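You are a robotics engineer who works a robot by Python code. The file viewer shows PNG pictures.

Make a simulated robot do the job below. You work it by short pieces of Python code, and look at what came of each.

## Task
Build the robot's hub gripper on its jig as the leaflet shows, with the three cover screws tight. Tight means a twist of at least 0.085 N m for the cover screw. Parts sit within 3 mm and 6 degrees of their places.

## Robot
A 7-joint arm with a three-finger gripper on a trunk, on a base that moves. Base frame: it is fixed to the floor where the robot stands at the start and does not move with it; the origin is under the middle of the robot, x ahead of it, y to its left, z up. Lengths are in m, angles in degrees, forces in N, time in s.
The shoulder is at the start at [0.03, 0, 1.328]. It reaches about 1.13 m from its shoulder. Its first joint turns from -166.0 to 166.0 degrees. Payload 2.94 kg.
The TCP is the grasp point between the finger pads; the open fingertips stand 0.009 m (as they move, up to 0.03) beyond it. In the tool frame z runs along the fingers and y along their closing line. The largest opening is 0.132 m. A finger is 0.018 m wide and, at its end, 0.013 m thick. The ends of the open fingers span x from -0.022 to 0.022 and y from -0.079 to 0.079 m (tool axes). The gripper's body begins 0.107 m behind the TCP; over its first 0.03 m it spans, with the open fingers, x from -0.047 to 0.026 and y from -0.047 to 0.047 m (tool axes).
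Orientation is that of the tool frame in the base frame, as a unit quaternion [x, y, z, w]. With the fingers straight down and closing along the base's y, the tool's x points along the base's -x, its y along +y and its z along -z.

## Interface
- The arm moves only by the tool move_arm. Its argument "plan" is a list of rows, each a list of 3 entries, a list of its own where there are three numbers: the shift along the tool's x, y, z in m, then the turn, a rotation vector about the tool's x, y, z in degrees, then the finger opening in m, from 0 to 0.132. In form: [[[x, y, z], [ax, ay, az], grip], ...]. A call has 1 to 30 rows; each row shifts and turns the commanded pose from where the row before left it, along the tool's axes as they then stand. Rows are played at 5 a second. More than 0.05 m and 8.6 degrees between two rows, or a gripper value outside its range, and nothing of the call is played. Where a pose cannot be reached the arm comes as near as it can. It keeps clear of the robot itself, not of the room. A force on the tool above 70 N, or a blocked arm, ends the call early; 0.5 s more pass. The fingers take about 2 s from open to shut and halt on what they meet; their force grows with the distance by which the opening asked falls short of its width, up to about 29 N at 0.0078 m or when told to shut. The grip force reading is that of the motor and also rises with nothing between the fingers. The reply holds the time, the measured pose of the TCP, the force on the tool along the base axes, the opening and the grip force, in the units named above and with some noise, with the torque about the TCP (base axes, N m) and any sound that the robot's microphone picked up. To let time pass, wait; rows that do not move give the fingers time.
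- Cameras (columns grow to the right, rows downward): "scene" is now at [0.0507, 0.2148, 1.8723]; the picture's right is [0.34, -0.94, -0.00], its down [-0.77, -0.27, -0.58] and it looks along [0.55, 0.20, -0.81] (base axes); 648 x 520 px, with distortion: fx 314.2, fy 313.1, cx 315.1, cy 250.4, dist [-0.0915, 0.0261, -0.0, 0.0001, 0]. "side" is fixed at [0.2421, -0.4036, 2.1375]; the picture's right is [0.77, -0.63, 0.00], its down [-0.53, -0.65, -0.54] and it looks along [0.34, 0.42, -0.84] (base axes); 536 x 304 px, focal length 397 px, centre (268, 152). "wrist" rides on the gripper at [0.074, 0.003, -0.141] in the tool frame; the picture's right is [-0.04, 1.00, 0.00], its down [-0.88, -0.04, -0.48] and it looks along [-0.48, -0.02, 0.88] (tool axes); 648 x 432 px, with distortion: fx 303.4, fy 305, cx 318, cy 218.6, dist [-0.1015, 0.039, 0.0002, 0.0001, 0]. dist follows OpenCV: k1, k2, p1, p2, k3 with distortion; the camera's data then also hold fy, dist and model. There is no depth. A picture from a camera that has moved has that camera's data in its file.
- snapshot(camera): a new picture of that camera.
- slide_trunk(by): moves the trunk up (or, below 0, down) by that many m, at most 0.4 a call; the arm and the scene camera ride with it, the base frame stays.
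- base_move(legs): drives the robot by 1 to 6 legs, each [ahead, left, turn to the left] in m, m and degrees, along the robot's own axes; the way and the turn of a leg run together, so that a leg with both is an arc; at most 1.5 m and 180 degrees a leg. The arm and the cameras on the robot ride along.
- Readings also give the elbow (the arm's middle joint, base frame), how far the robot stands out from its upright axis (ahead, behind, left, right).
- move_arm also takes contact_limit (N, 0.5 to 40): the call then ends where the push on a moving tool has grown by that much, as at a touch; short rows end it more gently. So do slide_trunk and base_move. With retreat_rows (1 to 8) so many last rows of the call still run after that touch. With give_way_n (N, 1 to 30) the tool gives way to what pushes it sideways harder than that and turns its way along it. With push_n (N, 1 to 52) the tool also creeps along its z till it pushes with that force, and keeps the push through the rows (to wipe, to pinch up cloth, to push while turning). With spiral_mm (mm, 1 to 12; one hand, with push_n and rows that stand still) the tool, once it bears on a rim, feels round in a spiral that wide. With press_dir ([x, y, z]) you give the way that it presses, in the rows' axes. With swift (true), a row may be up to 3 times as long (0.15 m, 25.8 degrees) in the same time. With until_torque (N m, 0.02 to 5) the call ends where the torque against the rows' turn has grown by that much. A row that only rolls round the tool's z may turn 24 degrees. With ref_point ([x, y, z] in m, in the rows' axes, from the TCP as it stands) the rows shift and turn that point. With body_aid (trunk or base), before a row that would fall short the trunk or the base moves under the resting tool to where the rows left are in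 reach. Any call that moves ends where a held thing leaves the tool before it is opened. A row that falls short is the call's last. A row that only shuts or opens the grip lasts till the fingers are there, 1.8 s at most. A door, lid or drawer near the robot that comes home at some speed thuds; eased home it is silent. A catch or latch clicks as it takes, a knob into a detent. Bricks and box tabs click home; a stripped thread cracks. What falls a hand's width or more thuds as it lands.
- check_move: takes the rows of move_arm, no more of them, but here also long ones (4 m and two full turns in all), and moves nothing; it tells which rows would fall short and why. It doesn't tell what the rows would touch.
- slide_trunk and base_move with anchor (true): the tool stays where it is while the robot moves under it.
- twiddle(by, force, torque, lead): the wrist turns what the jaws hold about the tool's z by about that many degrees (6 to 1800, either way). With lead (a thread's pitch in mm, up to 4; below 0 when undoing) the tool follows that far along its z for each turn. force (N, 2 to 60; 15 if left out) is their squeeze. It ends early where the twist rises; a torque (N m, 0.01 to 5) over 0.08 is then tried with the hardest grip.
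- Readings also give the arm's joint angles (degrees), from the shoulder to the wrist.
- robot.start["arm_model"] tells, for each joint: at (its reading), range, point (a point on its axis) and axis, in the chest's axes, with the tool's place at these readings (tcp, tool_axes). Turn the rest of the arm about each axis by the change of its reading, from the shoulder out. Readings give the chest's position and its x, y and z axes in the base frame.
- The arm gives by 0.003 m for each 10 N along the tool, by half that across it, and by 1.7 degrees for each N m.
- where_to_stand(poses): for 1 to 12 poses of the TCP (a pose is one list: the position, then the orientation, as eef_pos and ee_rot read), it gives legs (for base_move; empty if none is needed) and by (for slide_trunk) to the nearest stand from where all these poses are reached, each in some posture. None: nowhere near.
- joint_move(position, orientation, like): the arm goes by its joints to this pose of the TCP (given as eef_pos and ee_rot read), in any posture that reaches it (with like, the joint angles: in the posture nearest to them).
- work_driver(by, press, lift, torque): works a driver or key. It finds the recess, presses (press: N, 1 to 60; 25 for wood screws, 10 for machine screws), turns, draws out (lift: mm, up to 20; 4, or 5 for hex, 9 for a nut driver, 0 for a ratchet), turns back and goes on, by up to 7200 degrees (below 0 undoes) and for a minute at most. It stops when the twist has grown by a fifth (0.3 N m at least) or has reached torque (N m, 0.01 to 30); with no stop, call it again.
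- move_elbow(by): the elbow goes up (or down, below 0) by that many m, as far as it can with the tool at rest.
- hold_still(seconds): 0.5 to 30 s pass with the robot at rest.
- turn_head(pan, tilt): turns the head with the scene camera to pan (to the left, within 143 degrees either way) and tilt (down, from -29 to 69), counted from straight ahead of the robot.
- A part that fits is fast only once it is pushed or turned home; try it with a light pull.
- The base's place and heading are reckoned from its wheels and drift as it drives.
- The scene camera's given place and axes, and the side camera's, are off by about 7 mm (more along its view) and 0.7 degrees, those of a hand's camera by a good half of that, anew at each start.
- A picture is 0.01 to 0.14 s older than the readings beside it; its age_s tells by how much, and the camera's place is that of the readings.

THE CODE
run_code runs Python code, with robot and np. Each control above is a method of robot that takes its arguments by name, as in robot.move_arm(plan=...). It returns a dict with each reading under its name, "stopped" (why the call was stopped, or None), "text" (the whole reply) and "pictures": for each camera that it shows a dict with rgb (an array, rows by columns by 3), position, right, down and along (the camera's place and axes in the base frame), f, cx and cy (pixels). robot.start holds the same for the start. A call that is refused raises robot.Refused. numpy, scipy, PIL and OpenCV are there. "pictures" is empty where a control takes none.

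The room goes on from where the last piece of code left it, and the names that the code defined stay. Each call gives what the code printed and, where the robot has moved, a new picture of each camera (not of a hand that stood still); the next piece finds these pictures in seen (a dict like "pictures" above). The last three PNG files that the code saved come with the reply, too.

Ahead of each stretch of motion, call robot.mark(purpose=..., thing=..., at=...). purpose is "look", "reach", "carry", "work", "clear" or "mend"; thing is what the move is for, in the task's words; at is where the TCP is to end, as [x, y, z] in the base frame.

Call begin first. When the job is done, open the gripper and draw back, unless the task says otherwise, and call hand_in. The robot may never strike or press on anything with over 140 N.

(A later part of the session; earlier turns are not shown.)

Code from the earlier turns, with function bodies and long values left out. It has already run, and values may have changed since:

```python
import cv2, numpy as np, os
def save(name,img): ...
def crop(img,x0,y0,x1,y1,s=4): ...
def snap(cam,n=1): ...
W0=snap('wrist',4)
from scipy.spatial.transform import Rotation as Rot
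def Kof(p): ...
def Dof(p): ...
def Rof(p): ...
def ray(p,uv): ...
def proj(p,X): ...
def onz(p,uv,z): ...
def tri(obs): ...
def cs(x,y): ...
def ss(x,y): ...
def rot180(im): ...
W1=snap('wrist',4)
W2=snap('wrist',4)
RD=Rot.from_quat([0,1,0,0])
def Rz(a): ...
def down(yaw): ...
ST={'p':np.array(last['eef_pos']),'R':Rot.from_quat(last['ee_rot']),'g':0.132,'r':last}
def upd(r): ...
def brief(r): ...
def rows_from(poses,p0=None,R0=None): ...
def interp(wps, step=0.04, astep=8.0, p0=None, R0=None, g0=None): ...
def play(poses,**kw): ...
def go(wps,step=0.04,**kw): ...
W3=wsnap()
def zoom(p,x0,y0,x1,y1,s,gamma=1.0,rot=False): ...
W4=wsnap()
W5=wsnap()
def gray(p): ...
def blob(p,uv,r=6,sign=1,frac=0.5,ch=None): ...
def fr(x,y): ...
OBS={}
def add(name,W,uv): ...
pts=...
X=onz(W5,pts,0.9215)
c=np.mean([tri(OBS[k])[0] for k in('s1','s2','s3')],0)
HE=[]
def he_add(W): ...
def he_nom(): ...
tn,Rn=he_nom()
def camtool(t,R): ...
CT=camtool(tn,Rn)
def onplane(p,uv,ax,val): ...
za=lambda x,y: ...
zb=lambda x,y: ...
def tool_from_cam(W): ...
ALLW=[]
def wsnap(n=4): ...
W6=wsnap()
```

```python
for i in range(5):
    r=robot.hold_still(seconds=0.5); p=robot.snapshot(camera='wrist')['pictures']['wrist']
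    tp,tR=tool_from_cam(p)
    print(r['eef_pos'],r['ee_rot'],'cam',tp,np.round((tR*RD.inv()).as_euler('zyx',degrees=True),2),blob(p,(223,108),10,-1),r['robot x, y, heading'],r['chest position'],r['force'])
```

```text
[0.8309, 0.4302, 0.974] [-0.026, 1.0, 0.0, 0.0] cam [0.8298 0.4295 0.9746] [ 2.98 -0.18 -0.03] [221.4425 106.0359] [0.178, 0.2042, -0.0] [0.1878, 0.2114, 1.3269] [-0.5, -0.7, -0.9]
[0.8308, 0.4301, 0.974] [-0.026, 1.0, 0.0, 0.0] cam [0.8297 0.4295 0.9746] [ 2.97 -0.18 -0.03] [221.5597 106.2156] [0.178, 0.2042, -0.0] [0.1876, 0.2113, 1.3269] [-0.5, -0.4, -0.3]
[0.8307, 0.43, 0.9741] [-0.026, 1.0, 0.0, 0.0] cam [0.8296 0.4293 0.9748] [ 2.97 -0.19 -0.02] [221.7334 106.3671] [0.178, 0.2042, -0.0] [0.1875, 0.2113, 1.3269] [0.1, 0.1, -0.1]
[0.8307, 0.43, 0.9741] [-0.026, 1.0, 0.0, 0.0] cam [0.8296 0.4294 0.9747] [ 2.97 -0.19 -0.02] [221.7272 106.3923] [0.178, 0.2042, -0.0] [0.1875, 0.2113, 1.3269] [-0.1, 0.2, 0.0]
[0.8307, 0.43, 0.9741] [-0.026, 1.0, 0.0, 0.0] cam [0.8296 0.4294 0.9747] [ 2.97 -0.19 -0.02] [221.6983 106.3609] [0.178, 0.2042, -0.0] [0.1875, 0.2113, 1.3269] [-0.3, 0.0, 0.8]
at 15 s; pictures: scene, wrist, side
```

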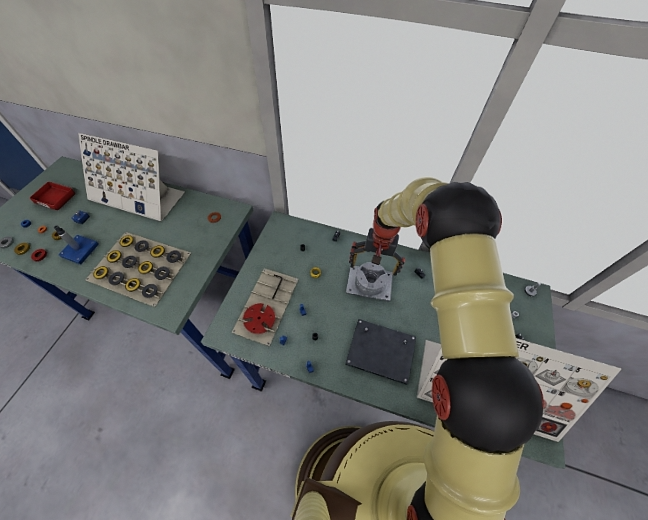

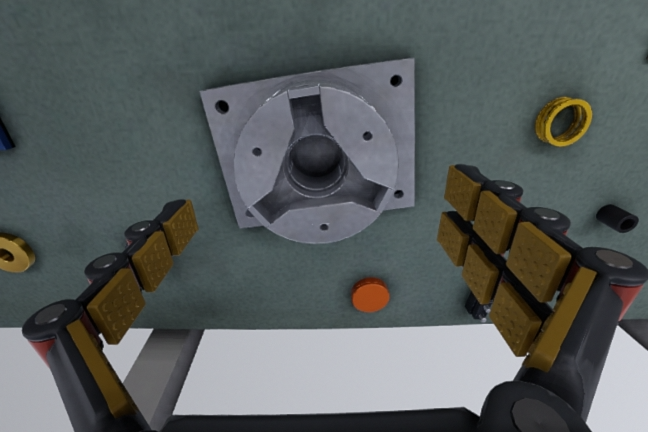

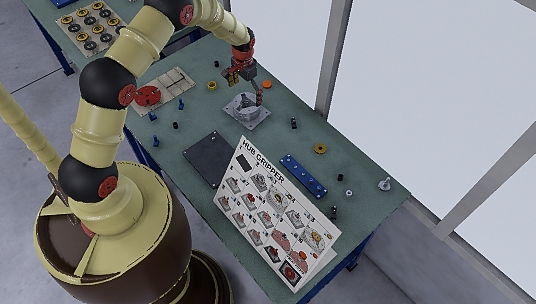

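```python
HE.clear()
def settle(maxn=5):
    p0=np.array(ST['r']['eef_pos'])
    for i in range(maxn):
        r=upd(robot.hold_still(seconds=0.5)); p=np.array(r['eef_pos'])
        if np.linalg.norm(p-p0)<0.00025: break
        p0=p
    return r
def wsnap(n=4,st=True):
    global tn,Rn
    if st: settle()
    p=snap('wrist',n); p['tcp']=np.array(ST['r']['eef_pos']); p['R']=Rot.from_quat(ST['r']['ee_rot']); p['w']=ST['r']['width']; he_add(p)
    tn,Rn=he_nom()
    p['tp'],p['tR']=tool_from_cam(p); ST['p'],ST['R']=p['tcp'].copy(),p['tR']; ALLW.append(p)
    print('  tcp',p['tcp'],'ypr',np.round((p['tR']*RD.inv()).as_euler('zyx',degrees=True),2),'F',ST['r']['force'],'w',p['w'])
    return p
upd(r)
W6=wsnap(st=False); print(tn,Rn.as_matrix().T)
h2=lambda x,y:((x+.5)/2-.5,(y+.5)/2-.5)
for nm,uv,rr in [('hBig',(222,106),10),('hSmall',(396,80),9),('s1',(257,152),7),('s2',(367,136),7),('s3',(324,227),6),('hF2',(398,194),7)]:
    add(nm,W6,blob(W6,uv,rr,-1))
    if len(OBS[nm])>1:
        X,e=tri(OBS[nm]); print(nm,X,np.round(e,2))
save('a.png',zoom(W6,190,50,430,250,5,0.9))
```

```text
tcp [0.8307 0.43   0.9741] ypr [2.98 0.   0.  ] F [-0.3, 0.0, 0.8] w 0.1318
[ 0.0763  0.002  -0.1406] [[-0.0433  0.9991 -0.0004]
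 [-0.8772 -0.0382 -0.4787]
 [-0.4783 -0.0204  0.878 ]]
hBig [0.789  0.3535 0.8713] [0.36 0.36 0.2 ]
hSmall [0.7695 0.4854 0.8712] [0.59 1.22]
s1 [0.8107 0.3881 0.9203] [0.41 0.33 0.36]
s2 [0.7998 0.459  0.9203] [0.82 0.32 1.33]
s3 [0.8678 0.4329 0.9192] [0.63 0.52 0.58]
at 15 s; pictures: a.png
```

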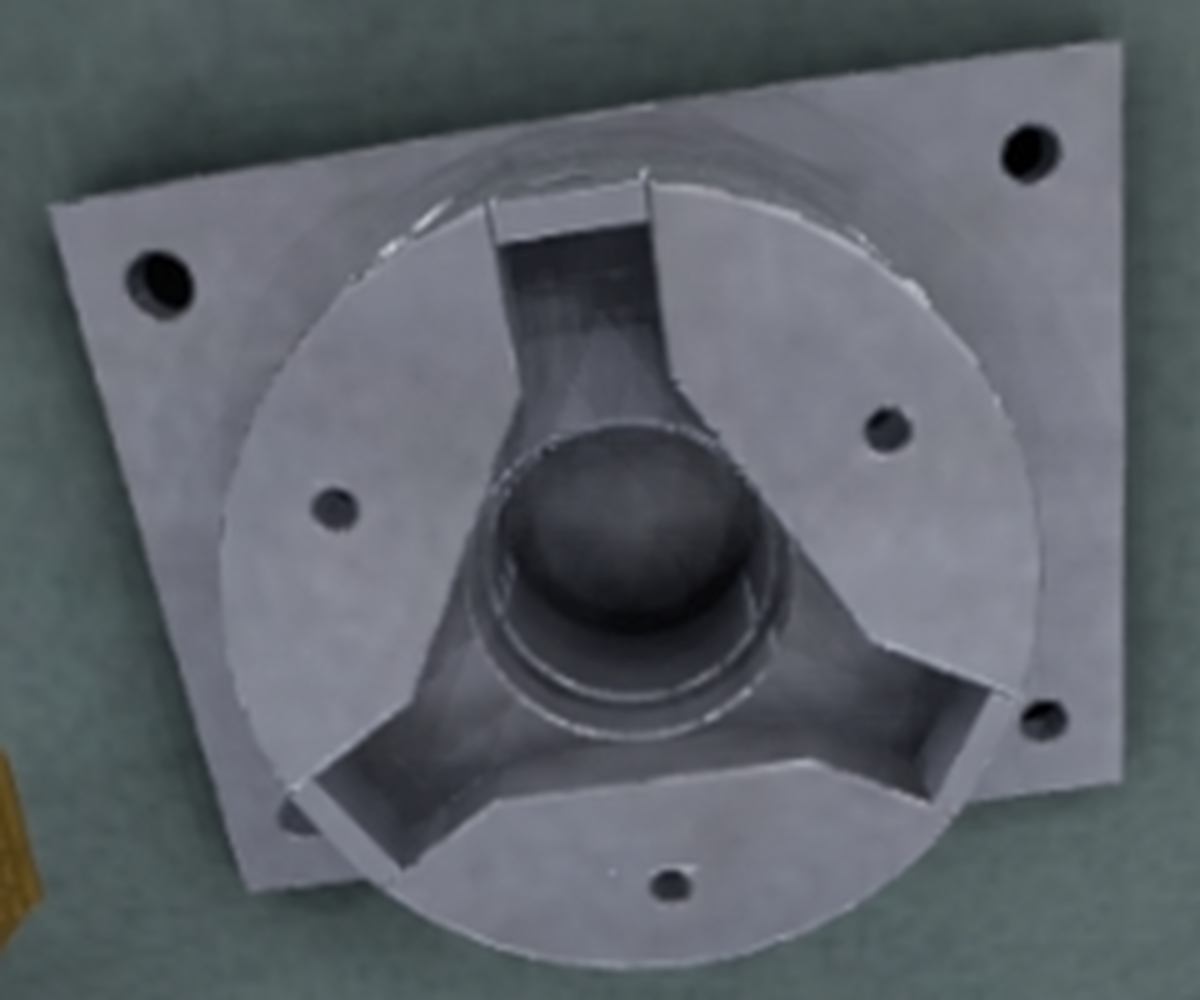

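```python
for W in (W0,W1,W2): he_add(W)
HE.append((np.array([0.074,0.003,-0.141]),he_nom()[1])); HE.append((np.array([0.074,0.003,-0.141]),he_nom()[1]))
tn,Rn=he_nom(); print(tn)
def sync(W=None):
    # pose of the tool from the wrist camera's place
    if W is None: W=robot.snapshot(camera='wrist')['pictures']['wrist']
    ST['p'],ST['R']=tool_from_cam(W); return ST['p']
def wsnap(n=4,st=True):
    if st: settle()
    p=snap('wrist',n); p['tcp']=np.array(ST['r']['eef_pos']); p['R']=Rot.from_quat(ST['r']['ee_rot']); p['w']=ST['r']['width']; he_add(p)
    p['tp'],p['tR']=tool_from_cam(p); sync(p); ALLW.append(p)
    print('  tcp',p['tp'],'(read',p['tcp'],') ypr',np.round((p['tR']*RD.inv()).as_euler('zyx',degrees=True),2),'F',ST['r']['force'],'w',p['w'])
    return p
print(sync())
robot.mark(purpose='reach',thing='housing',at=[0.830,0.4275,0.898])
r=go([([0.830,0.4275,0.93],down(3),0.132),([0.830,0.4275,0.898],down(3),0.132,0.016)])
W7=wsnap()
save('a.png',zoom(W7,0,0,648,432,2,0.8))
```

```text
[ 0.0746  0.0027 -0.1402]
[0.8294 0.4292 0.9747]
t 16.9 p [0.8274, 0.4269, 0.8978] ypr [ 2.98  0.   -0.  ] F [-0.3, -0.4, -0.6] M [0.03, 0.0, 0.02] w 0.1318 gf 0.0 J [-19.6, 47.5, 27.3, 72.8, 0.1, 31.9, 16.3] stop: None
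   > joints allow a turn about the tool's z of: [150.0, -180.0]
  tcp [0.8281 0.4247 0.8974] (read [0.8272 0.4269 0.8979] ) ypr [ 2.98 -0.   -0.  ] F [0.1, 0.4, -1.0] w 0.1318
at 17 s; pictures: scene, wrist, side, a.png
```

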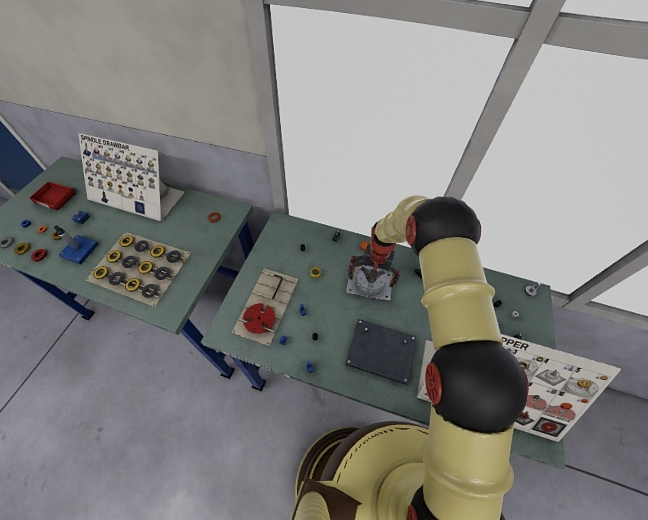

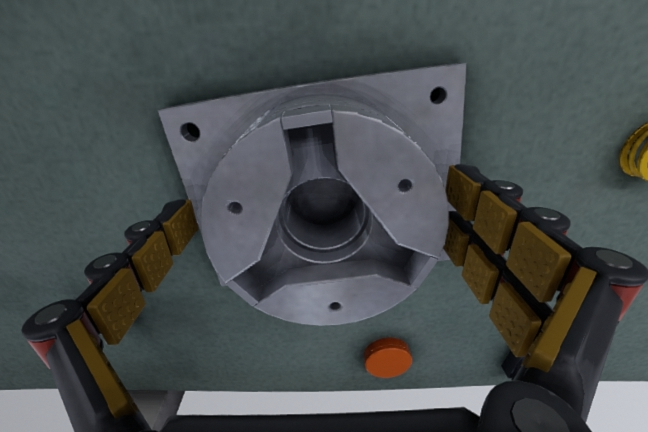

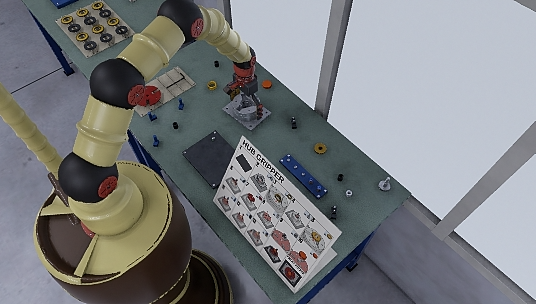

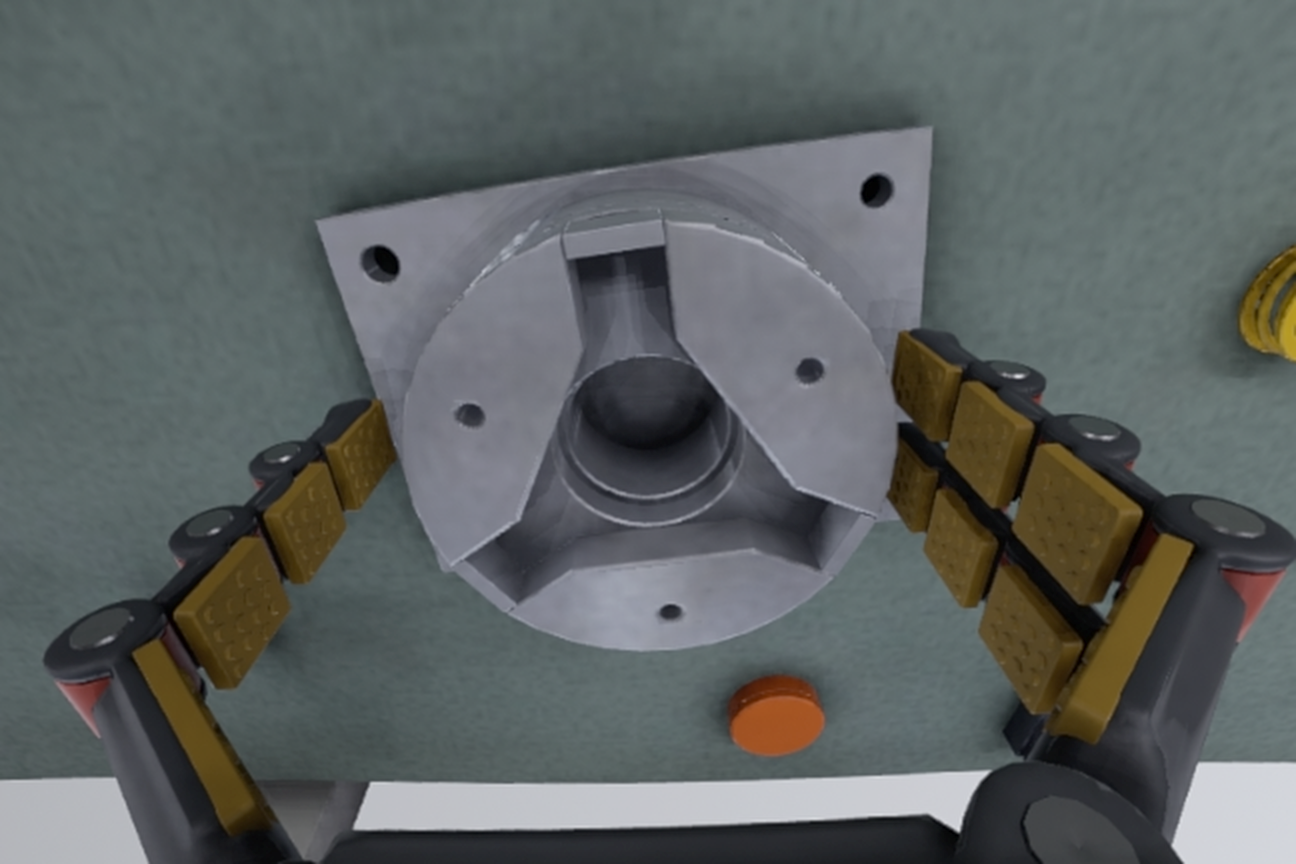

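```python
from scipy.optimize import least_squares
def circ(c,r,n=40,a0=0,a1=360):
    a=np.radians(np.linspace(a0,a1,n,endpoint=False)+(a1-a0)/n/2); P=np.c_[c[0]+r*np.cos(a),c[1]+r*np.sin(a),np.full(n,c[2])]
    return P,np.c_[-np.sin(a),np.cos(a),0*a]
def seg(a,b,n=8,m=0.08):
    a=np.array(a,float);b=np.array(b,float); t=np.linspace(m,1-m,n)[:,None]; d=(b-a)/np.linalg.norm(b-a)
    return a+(b-a)*t,np.tile(d,(n,1))
def cat(L): return np.vstack([l[0] for l in L]),np.vstack([l[1] for l in L])
def projc(W,Y):
    x=Y[:,0]/Y[:,2]; y=Y[:,1]/Y[:,2]; k=W['dist']; r2=x*x+y*y; f=1+k[0]*r2+k[1]*r2*r2
    return np.c_[W['f']*(x*f+2*k[2]*x*y+k[3]*(r2+2*x*x))+W['cx'],W['fy']*(y*f+k[2]*(r2+2*y*y)+2*k[3]*x*y)+W['cy']]
def fproj(c,X): return projc(c,(np.atleast_2d(X)-c['position'])@Rof(c))
def find_edges(W,uv,nrm,rng,ch=None):
    im=np.sqrt(W['rgb'].astype(np.float32)) if ch is None else ch.astype(np.float32)[...,None]
    ts=np.arange(-rng-1,rng+1.01,0.25); tg=np.c_[-nrm[:,1],nrm[:,0]]; prof=0
    for o in (-0.7,0,0.7):
        X=(uv[:,0,None]+o*tg[:,0,None]+ts*nrm[:,0,None]).astype(np.float32); Y=(uv[:,1,None]+o*tg[:,1,None]+ts*nrm[:,1,None]).astype(np.float32)
        prof=prof+cv2.remap(im,X,Y,cv2.INTER_CUBIC,borderMode=cv2.BORDER_REPLICATE).reshape(len(uv),len(ts),-1)/3
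    g=np.linalg.norm(prof[:,4:]-prof[:,:-4],axis=2); t=ts[2:-2]
    pk=np.zeros_like(g,bool); pk[:,1:-1]=(g[:,1:-1]>=g[:,:-2])&(g[:,1:-1]>=g[:,2:])
    sc=np.where(pk,g,0)*np.exp(-0.5*(t/(rng*0.8))**2); i=np.clip(sc.argmax(1),1,len(t)-2); k=np.arange(len(uv))
    a,b,c=g[k,i-1],g[k,i],g[k,i+1]; d=np.clip(0.5*(a-c)/np.minimum(a-2*b+c,-1e-6),-1,1)
    w=np.clip(b/0.6,0,1)*(sc.max(1)>0.15)*(uv[:,0]>2)*(uv[:,0]<645)*(uv[:,1]>2)*(uv[:,1]<429)
    return uv+nrm*(t[i]+d*0.25)[:,None],w
def efit(views,x0,sig,rngs=(5,3,2,1.5,1.5),verbose=True,extra=None):
    # views: list of (W, fn[, channel]); fn(x) -> (pixels, pixels a step along the edge)
    x0=np.array(x0,float); sig=np.array(sig,float); z=np.zeros(len(x0))
    for rg in rngs:
        x=x0+z*sig; M=[]
        for v in views:
            u,u2=v[1](x); t=u2-u; t/=np.linalg.norm(t,axis=1)[:,None]+1e-12; n=np.c_[t[:,1],-t[:,0]]
            e,w=find_edges(v[0],u,n,rg,v[2] if len(v)>2 else None); M.append((e,n,w))
        def res(z):
            x=x0+z*sig
            R=[((v[1](x)[0]-e)*n).sum(1)*w/0.5 for v,(e,n,w) in zip(views,M)]
            R=np.concatenate(R); c=max(1,rg/1.5); R=np.sign(R)*np.sqrt(c*c*np.log1p((R/c)**2))
            return np.r_[R,z,extra(x) if extra else []]
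        s=least_squares(res,z,method='lm' ,diff_step=None,x_scale=1.0,max_nfev=40*len(z)); z=s.x
    x=x0+z*sig
    if verbose:
        for v,(e,n,w) in zip(views,M):
            d=((v[1](x)[0]-e)*n).sum(1)[w>0.5]; print('   edges',len(d),'of',len(w),'median |res| %.2f px'%np.median(np.abs(d)))
    efit.sd=np.sqrt(np.diag(np.linalg.inv(s.jac.T@s.jac)))*sig
    return x
def overlay(W,uvs,box=None,s=5,gamma=0.8,cols=((255,0,0),(0,255,0),(0,255,255),(255,0,255))):
    if not isinstance(uvs,list): uvs=[uvs]
    if box is None:
        a=np.vstack(uvs); box=(max(0,int(a[:,0].min())-15),max(0,int(a[:,1].min())-15),min(648,int(a[:,0].max())+15),min(432,int(a[:,1].max())+15))
        s=max(2,min(14,int(1200/max(box[2]-box[0],box[3]-box[1]))))
    im=zoom(W,*box,s,gamma).copy()
    for k,uv in enumerate(uvs):
        for u,v in uv: cv2.circle(im,(int(round((u-box[0]+.5)*s-.5)),int(round((v-box[1]+.5)*s-.5))),1,cols[k%4],-1)
    return im
def pol(r,a,z=0): return np.array([r*np.cos(np.radians(a)),r*np.sin(np.radians(a)),z])
def rz(a,v): return Rz(a).apply(v)
# housing frame: x toward the pins' side (a slot), z=0 on its top face
HP=dict(H=0.049,R=0.0545,Rs=0.0408,rs=0.0025,px=0.047,py=0.0665,rb=0.0046,rsm=0.0037,Lx=0.058,Ly=0.078,sw=0.0085,sr=0.029,se=0.049)
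def hmodel(h,parts=('rim','scr','pins','fl','pocket')):
    L=[];H=h['H']
    if 'rim' in parts:
        for a in (0,120,240): L.append(circ((0,0,0),h['R'],22,a+13,a+107))
    if 'scr' in parts:
        for a in (60,180,300): L.append(circ(pol(h['Rs'],a),h['rs'],14))
    if 'pins' in parts: L+= [circ((h['px'],h['py'],-H),h['rb'],18),circ((h['px'],-h['py'],-H),h['rsm'],16)]
    if 'fl' in parts:
        X,Y=h['Lx'],h['Ly']; L+=[seg((X,Y,-H),(X,0.035,-H)),seg((X,-Y,-H),(X,-0.035,-H)),seg((X,Y,-H),(0.02,Y,-H)),seg((X,-Y,-H),(0.02,-Y,-H))]
    if 'pocket' in parts:
        for a in (0,120,240):
            for sg in (1,-1): L.append(seg(rz(a,(h['sr'],sg*h['sw'],0)),rz(a,(h['se'],sg*h['sw'],0)),5))
            L.append(seg(rz(a,(h['sr'],h['sw'],0)),rz(a+120,(h['sr'],-h['sw'],0)),10))
    return cat(L)
def placed(PT,pos,R): return R.apply(PT[0])+pos,R.apply(PT[1])
def pix(c,PT): return fproj(c,PT[0]),fproj(c,PT[0]+1e-4*PT[1])
def movedcam(W,dp,dr):
    c=dict(W); M=Rot.from_rotvec(dr,degrees=True).as_matrix()@Rof(W); c['position']=W['position']+dp; c['right'],c['down'],c['along']=M.T; return c
keys=list(HP); nk=len(keys)
for nm,uv,rr in [('hBig',(190,131),13),('hSmall',(438,95),12),('s1',(234,207),10),('s2',(404,185),10),('s3',(335,305),8)]:
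    add(nm,W7,blob(W7,uv,rr,-1)); X,e=tri(OBS[nm][-2:]); print(nm,X,np.round(e,2), onz(W6,OBS[nm][-2][1],0.92 if nm[0]=='s' else 0.871), onz(W7,OBS[nm][-1][1],0.92 if nm[0]=='s' else 0.871))
```

```text
hBig [0.7885 0.3554 0.8766] [0.23 0.32] [0.7891 0.3536 0.871 ] [0.7898 0.3531 0.871 ]
hSmall [0.7693 0.4856 0.8736] [0.26 0.38] [0.7693 0.4863 0.871 ] [0.7698 0.4866 0.871 ]
s1 [0.8092 0.3894 0.9254] [0.09 0.13] [0.8108 0.3882 0.92  ] [0.8119 0.3878 0.92  ]
s2 [0.799  0.4591 0.9244] [0.36 0.55] [0.7998 0.4599 0.92  ] [0.8009 0.4603 0.92  ]
s3 [0.8651 0.4331 0.924 ] [0.08 0.11] [0.8674 0.4333 0.92  ] [0.869  0.4334 0.92  ]
at 17 s; pictures: none, as the robot has not moved
```

```python
robot.mark(purpose='reach',thing='housing',at=[0.830,0.4275,0.898])
p=np.array([0.8303,0.4275,0.8975])
r=play([(p,down(3),0.118),(p,down(3),0.09)])
W8=wsnap()
save('a.png',zoom(W8,0,0,648,432,2,0.8))
```

```text
t 18.7 p [0.8313, 0.4283, 0.8988] ypr [ 2.86  0.   -0.  ] F [-1.6, 3.3, 4.0] M [0.49, -0.01, 0.13] w 0.1092 gf 29.0 J [-19.7, 48.1, 26.9, 72.0, 0.2, 32.7, 16.5] stop: None
   > joints allow a turn about the tool's z of: [150.0, -180.0]
  tcp [0.8297 0.4268 0.8972] (read [0.8309 0.4272 0.8972] ) ypr [ 3.02  0.31 -0.24] F [-0.3, -4.2, 0.1] w 0.1092
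at 20 s; pictures: scene, wrist, side, a.png
```

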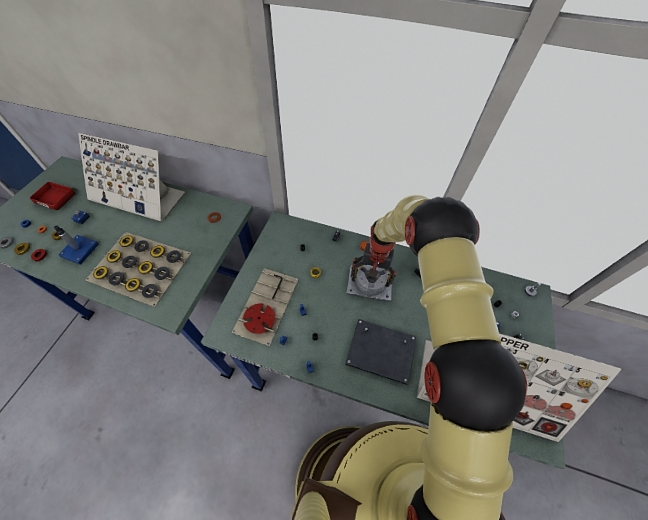

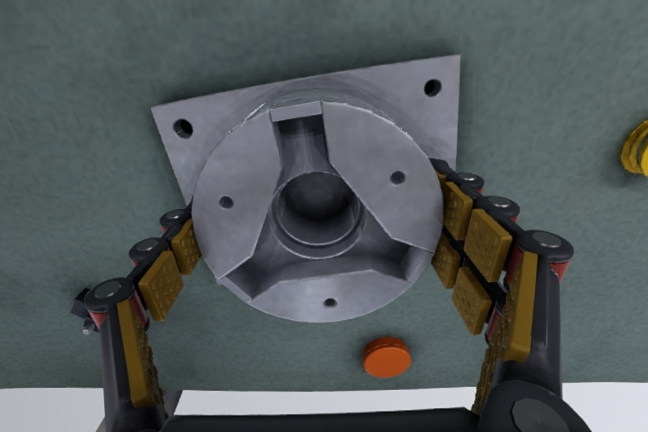

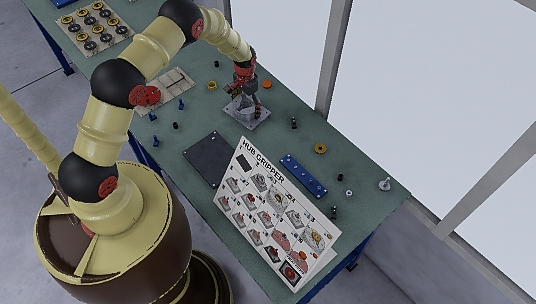

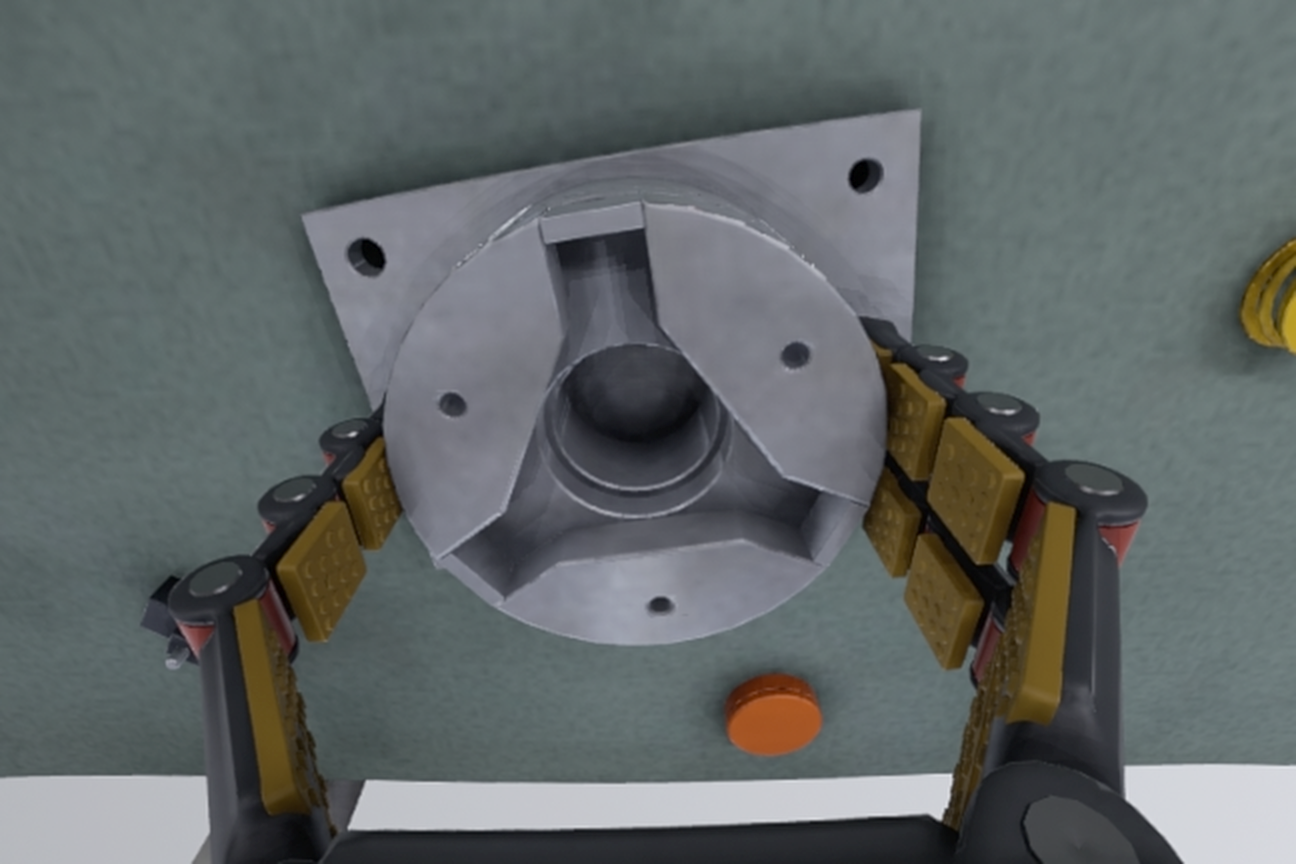

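```python
HP['R']=0.055
def mk(i,W):
    def fn(x):
        h=dict(zip(keys,x[:nk])); q=x[nk+6*i:nk+6*i+6]
        return pix(W,placed(hmodel(h),q[:3],Rot.from_rotvec(q[3:]*[1,1,0],degrees=True)*Rz(q[5])))
    return fn
Ws=[W6,W7,W8]
x0=np.r_[[HP[k] for k in keys],[0.826,0.4271,0.92,0,0,188.4],[0.8273,0.4272,0.92,0,0,188.4],[0.8273,0.426,0.92,0,0,188.4]]
sig=np.r_[[0.002 if k!='R' else 1e-5 for k in keys],[0.003,0.003,0.005,0.7,0.7,1]*3]
views=[(W,mk(i,W)) for i,W in enumerate(Ws)]
x=efit(views,x0,sig,rngs=(6,5,3,2,1.5,1.5))
print({k:round(v,5) for k,v in zip(keys,x[:nk])}); print(x[nk:].reshape(-1,6)); print(efit.sd[nk:].reshape(-1,6))
save('a.png',overlay(W8,views[2][1](x)[0])); save('b.png',overlay(W6,views[0][1](x)[0]))
```

```text
edges 234 of 234 median |res| 0.16 px
   edges 234 of 234 median |res| 0.17 px
   edges 234 of 234 median |res| 0.17 px
{'H': np.float64(0.04924), 'R': np.float64(0.055), 'Rs': np.float64(0.04119), 'rs': np.float64(0.00274), 'px': np.float64(0.04638), 'py': np.float64(0.06654), 'rb': np.float64(0.00495), 'rsm': np.float64(0.00395), 'Lx': np.float64(0.0607), 'Ly': np.float64(0.0804), 'sw': np.float64(0.00934), 'sr': np.float64(0.03107), 'se': np.float64(0.04899)}
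[[  0.825    0.4271   0.9229  -0.3134  -0.0527 188.4968]
 [  0.8255   0.4271   0.9229  -0.2445   0.0885 188.5313]
 [  0.8241   0.4262   0.9233  -0.3436   0.1242 189.3197]]
[[0.0001 0.     0.0002 0.0795 0.1197 0.0508]
 [0.0001 0.     0.0001 0.0508 0.0813 0.0377]
 [0.     0.     0.0001 0.0541 0.0816 0.0362]]
at 20 s; pictures: a.png, b.png
```

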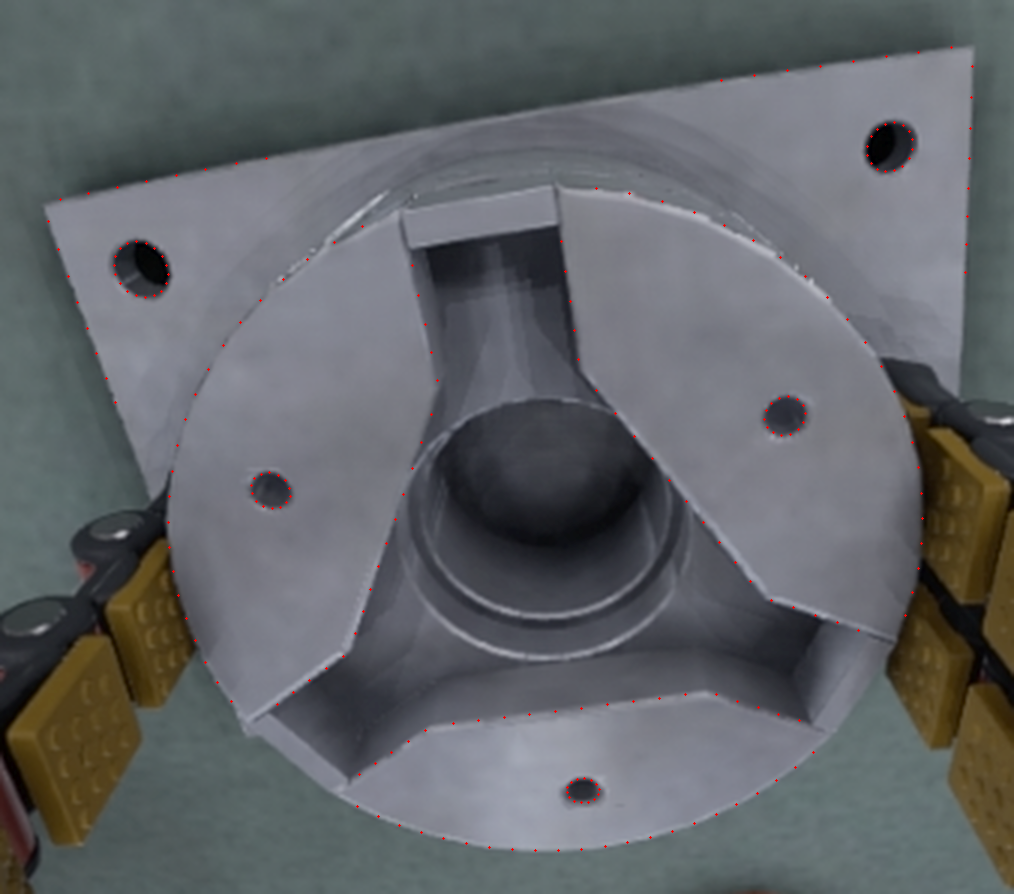

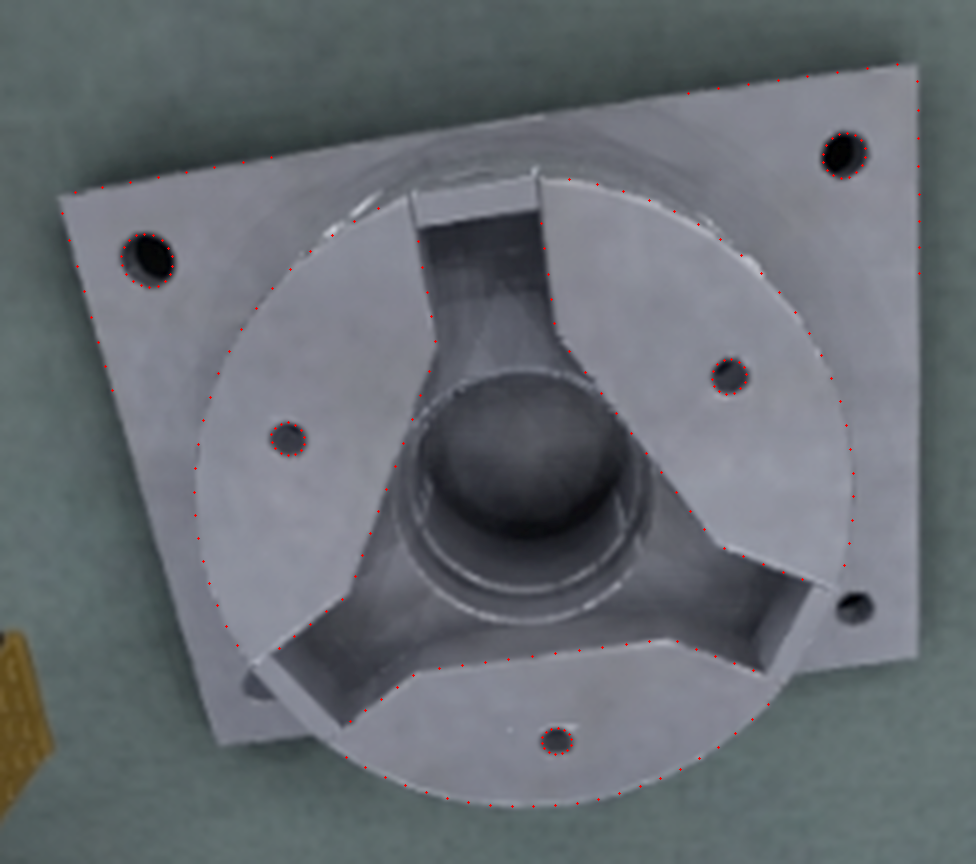

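```python
HP=dict(zip(keys,x[:nk]))
print('leaflet plate corner',onz(W5,(199,171),0.868),onz(W5,(157,0),0.868))
save('a.png',zoom(W4,230,230,410,300,7,0.7)); save('b.png',np.hstack([zoom(W5,225,120,270,175,12,0.7),zoom(W5,368,110,413,165,12,0.7)]))
```

```text
leaflet plate corner [0.6777 0.191  0.868 ] [0.5117 0.1866 0.868 ]
at 20 s; pictures: a.png, b.png
```

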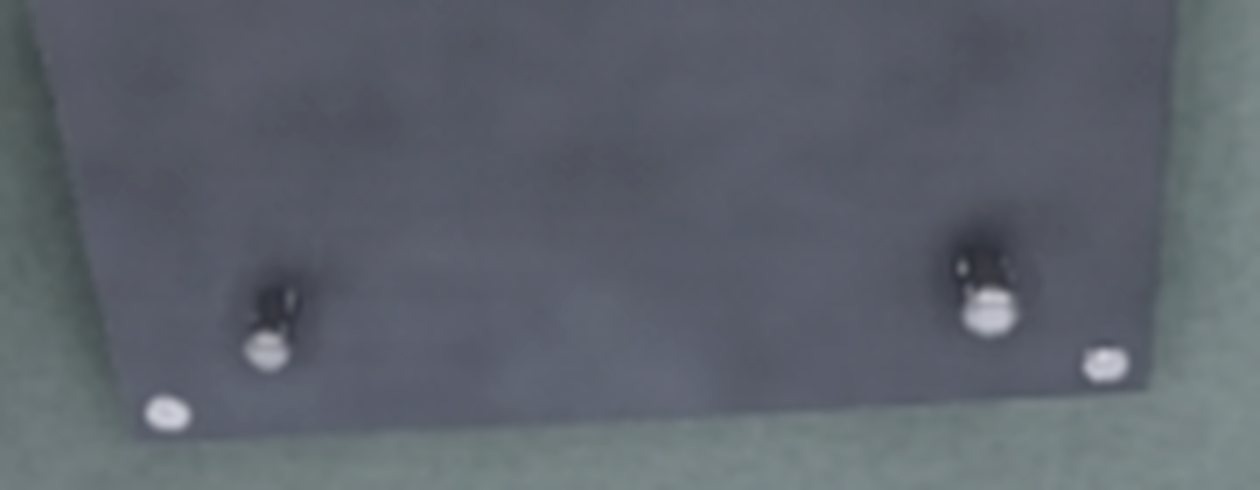

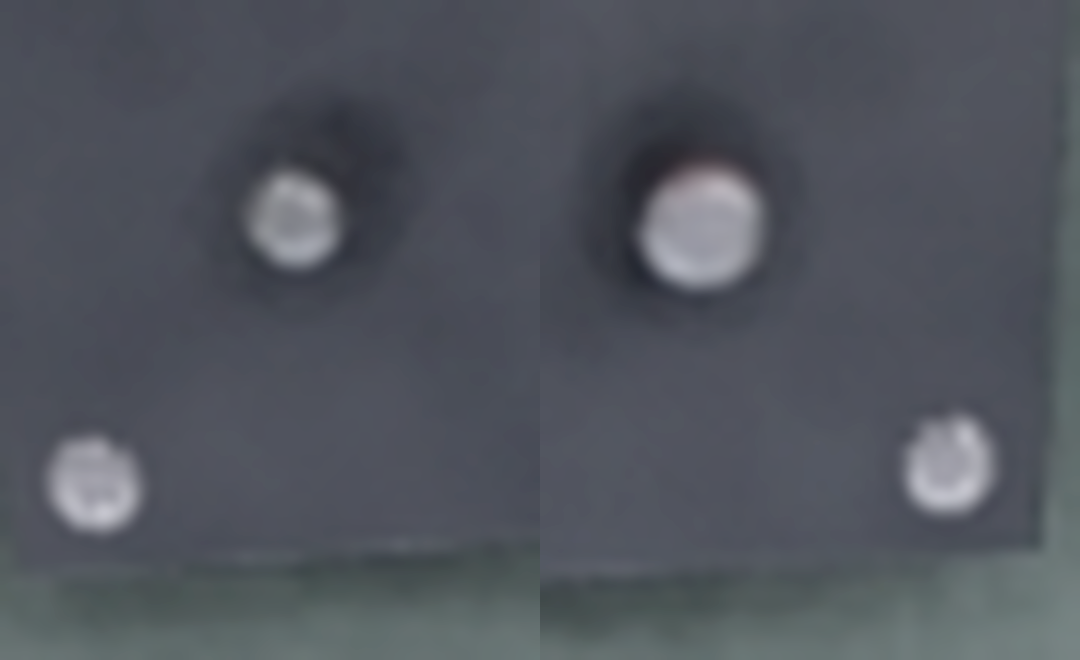

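```python
JP=dict(x1=0.0808,x0=-0.081,Ly=0.1,ins=0.009,rsc=0.0042,hs=0.001,hp=0.014,r1=0.004,r2=0.0032)
jk=list(JP)
def jmodel(j,parts):
    L=[]
    a,b,Y,i=j['x1'],j['x0'],j['Ly'],j['ins']
    for nm,c in (('FL',(a-i,Y-i)),('FR',(a-i,-Y+i)),('NL',(b+i,Y-i)),('NR',(b+i,-Y+i))):
        if nm in parts: L.append(circ((*c,j['hs']),j['rsc'],16))
    if 'pins' in parts: L+=[circ((HP['px'],HP['py'],j['hp']),j['r1'],16),circ((HP['px'],-HP['py'],j['hp']),j['r2'],16)]
    if 'far' in parts: L.append(seg((a,-Y,0),(a,Y,0),20))
    if 'near' in parts: L.append(seg((b,-Y,0),(b,Y,0),20))
    if 'sides' in parts: L+=[seg((-0.05,Y,0),(a,Y,0),12),seg((-0.05,-Y,0),(a,-Y,0),12)]
    return cat(L)
nj=len(jk)
def mkj(i,W,parts):
    def fn(x):
        j=dict(zip(jk,x[:nj])); q=x[nj:nj+4]; d=x[nj+4+6*i:nj+10+6*i]
        return pix(movedcam(W,d[:3],d[3:]),placed(jmodel(j,parts),q[:3],Rz(q[3])))
    return fn
views=[(W4,mkj(0,W4,('FL','FR','NL','NR','pins','far','sides'))),(W5,mkj(1,W5,('FL','FR','NR','pins','far','sides')))]
x0=np.r_[[JP[k] for k in jk],0.5912,0.3244,0.8755,1.26,np.zeros(12)]
sig=np.r_[[0.002]*nj,0.003,0.003,0.003,1,[0.001,0.001,0.001,0.3,0.3,0.3]*2]
x=efit(views,x0,sig,rngs=(3,2,1.5,1.5)); JP=dict(zip(jk,x[:nj])); print({k:round(float(v),5) for k,v in JP.items()},x[nj:nj+4],x[nj+4:].reshape(2,6))
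save('a.png',overlay(W5,views[1][1](x)[0]))
robot.mark(purpose='carry',thing='housing',at=[0.596,0.3245,0.945])
sync()
Y1=3+(181.26-189.3)+180
poses=interp([([0.83,0.427,0.925],down(3),0.09,0.014),([0.815,0.42,0.955],down(10),0.09,0.02),([0.63,0.345,0.955],down(Y1-15),0.09),([0.596,0.3245,0.945],down(Y1),0.09,0.015)])
print(len(poses),Y1); print(robot.check_move(plan=rows_from(poses)[:30])['text'])
```

```text
edges 138 of 140 median |res| 0.10 px
   edges 122 of 124 median |res| 0.10 px
{'x1': 0.08049, 'x0': -0.08099, 'Ly': 0.10093, 'ins': 0.00929, 'rsc': 0.00407, 'hs': 0.00208, 'hp': 0.01439, 'r1': 0.0049, 'r2': 0.00381} [0.5928 0.325  0.8738 1.1868] [[-0.0005 -0.      0.0005  0.2012 -0.0841  0.0243]
 [ 0.0003 -0.0001 -0.0003  0.0938 -0.1898 -0.0292]]
26 174.95999999999998
every row is in reach
at 20 s; pictures: scene, wrist, side, a.png
```

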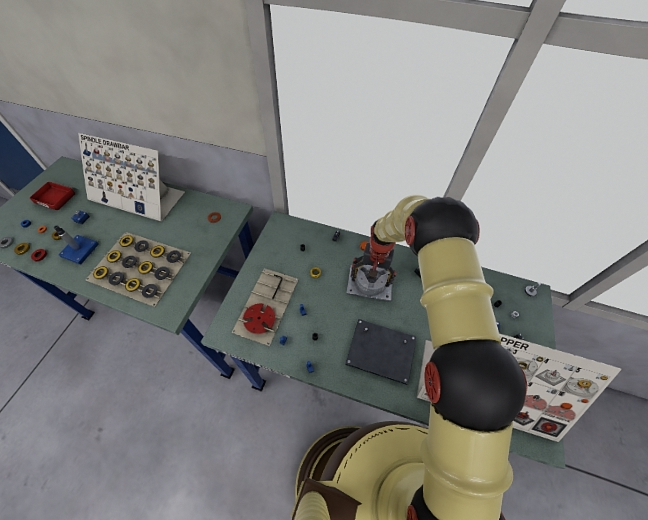

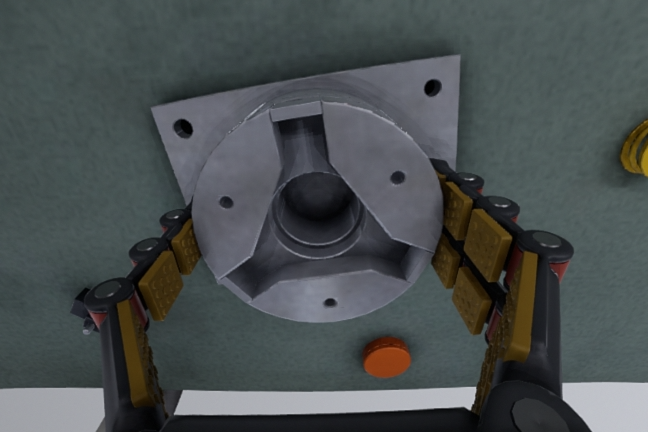

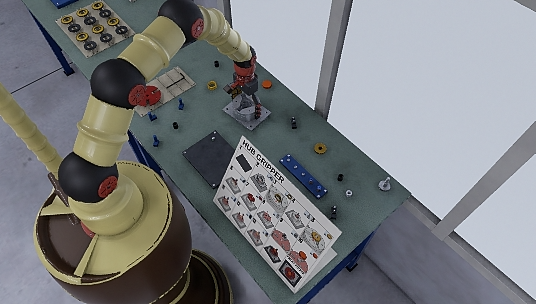

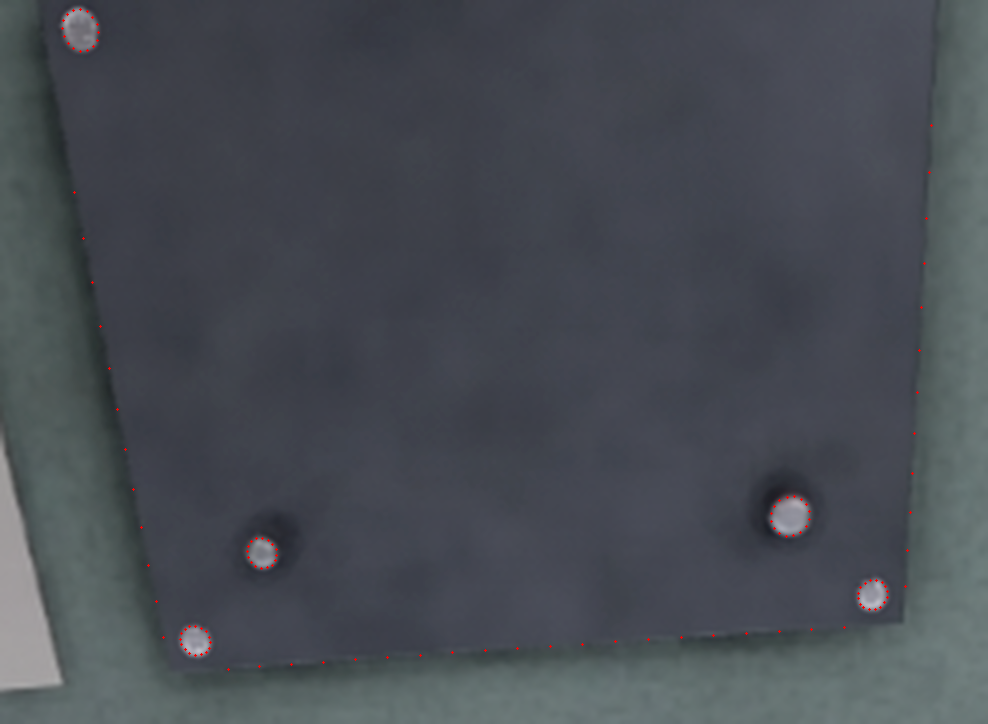

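```python
r=play(poses)
W9=wsnap()
save('a.png',zoom(W9,0,0,648,432,2,0.8))
```

```text
t 25.9 p [0.5963, 0.3214, 0.9452] ypr [174.84  -0.23   0.1 ] F [-0.8, -1.0, -15.4] M [-0.02, 0.09, 0.01] w 0.1092 gf 29.1 J [-16.5, 17.4, 43.1, 109.2, 0.7, 9.9, -159.1] stop: None
   > joints allow a turn about the tool's z of: [330.0, -10.0]
  tcp [0.5949 0.3202 0.9451] (read [0.5983 0.3212 0.9452] ) ypr [174.68  -0.06   0.01] F [-0.4, -0.5, -14.8] w 0.1092
at 27 s; pictures: scene, wrist, side, a.png
```

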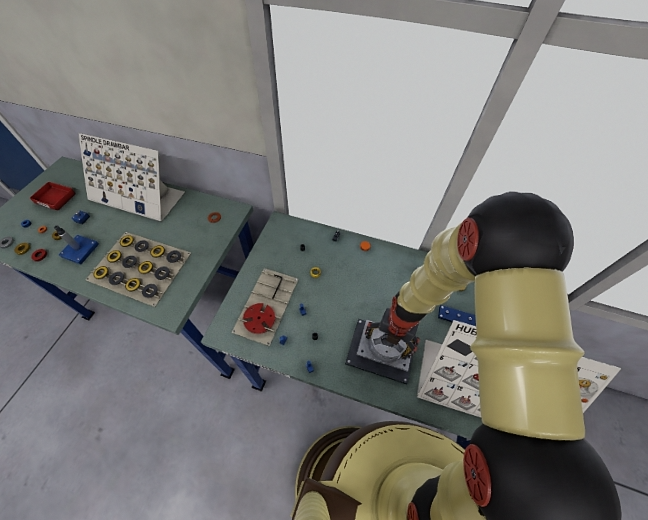

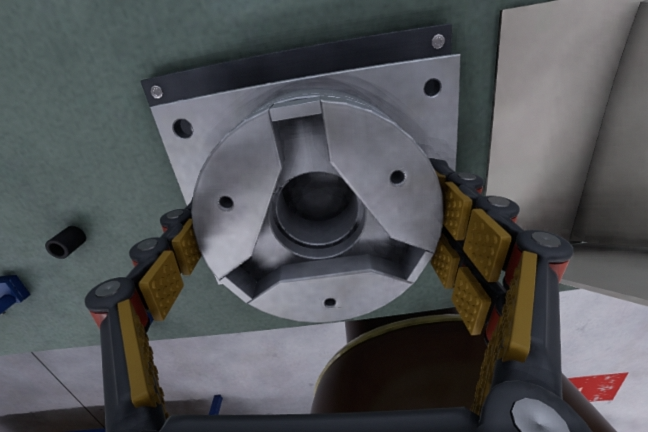

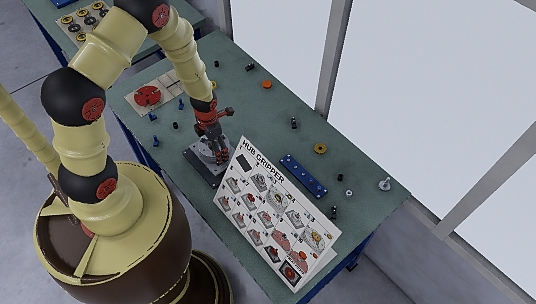

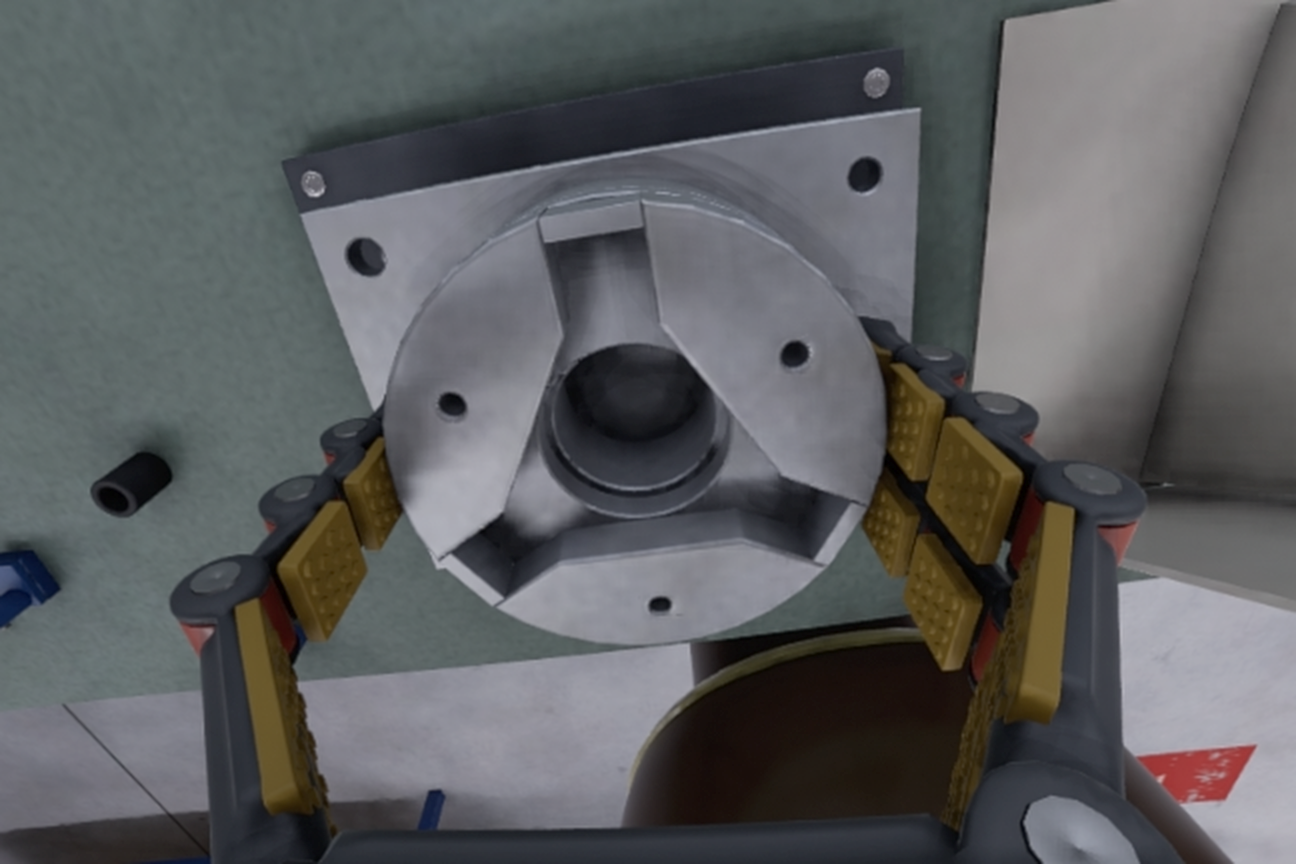

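```python
def pose6(q): return q[:3],Rot.from_rotvec(q[3:]*np.array([1,1,0]),degrees=True)*Rz(q[5])
def fit_pose(W,PT,q0,sig,rngs=(8,5,3,2,1.5),name=None,ch=None):
    fn=lambda q: pix(W,placed(PT,*pose6(q)))
    q=efit([(W,fn) if ch is None else (W,fn,ch)],q0,sig,rngs); fit_pose.uv=fn(q)[0]
    return q
def carry_q(q,Wa,Wb):
    # pose q of a held thing in picture Wa -> its pose in picture Wb
    D=Rot.from_matrix(Rof(Wb)@Rof(Wa).T); p,R=pose6(q); p2=Wb['position']+D.apply(p-Wa['position']); R2=D*R
    e=R2.as_euler('zxy',degrees=True); yaw=np.degrees(np.arctan2(*R2.apply([1,0,0])[[1,0]])); t=(R2*Rz(-yaw)).as_rotvec(degrees=True)
    return np.r_[p2,t[0],t[1],yaw]
qh=fit_pose(W9,hmodel(HP),carry_q(np.array([0.8241,0.4262,0.9233,-0.3436,0.1242,189.3197]),W8,W9),[.003,.003,.003,1,1,1],(3,2,1.5)); u1=fit_pose.uv
PTJ=jmodel(JP,('FL','FR','far'))
a=onz(W9,blob(W9,(156,92),9),0.876); b=onz(W9,blob(W9,(438,41),9),0.876); print(a,b,np.linalg.norm(a-b))
m=(a+b)/2; yw=np.degrees(np.arctan2(-(a-b)[0],(a-b)[1]))
qj=fit_pose(W9,PTJ,np.r_[m[:2]-rz(yw,[JP['x1']-JP['ins'],0,0])[:2],0.874,0,0,yw],[.003,.003,.003,.3,.3,1],(4,2,1.5,1.5))
print('housing',qh,'\njig',qj,efit.sd)
save('a.png',overlay(W9,[u1,fit_pose.uv]))
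```

```text
edges 234 of 234 median |res| 0.24 px
[0.6654 0.4192 0.876 ] [0.6696 0.2358 0.876 ] 0.1834415810579296
   edges 52 of 52 median |res| 0.13 px
housing [0.6009 0.3202 0.9711 0.0313 0.1438 1.1034] 
jig [ 0.5962  0.326   0.8742 -0.0325  0.0331  1.2428] [0.0001 0.0002 0.0004 0.2877 0.2953 0.0426]
at 27 s; pictures: a.png
```

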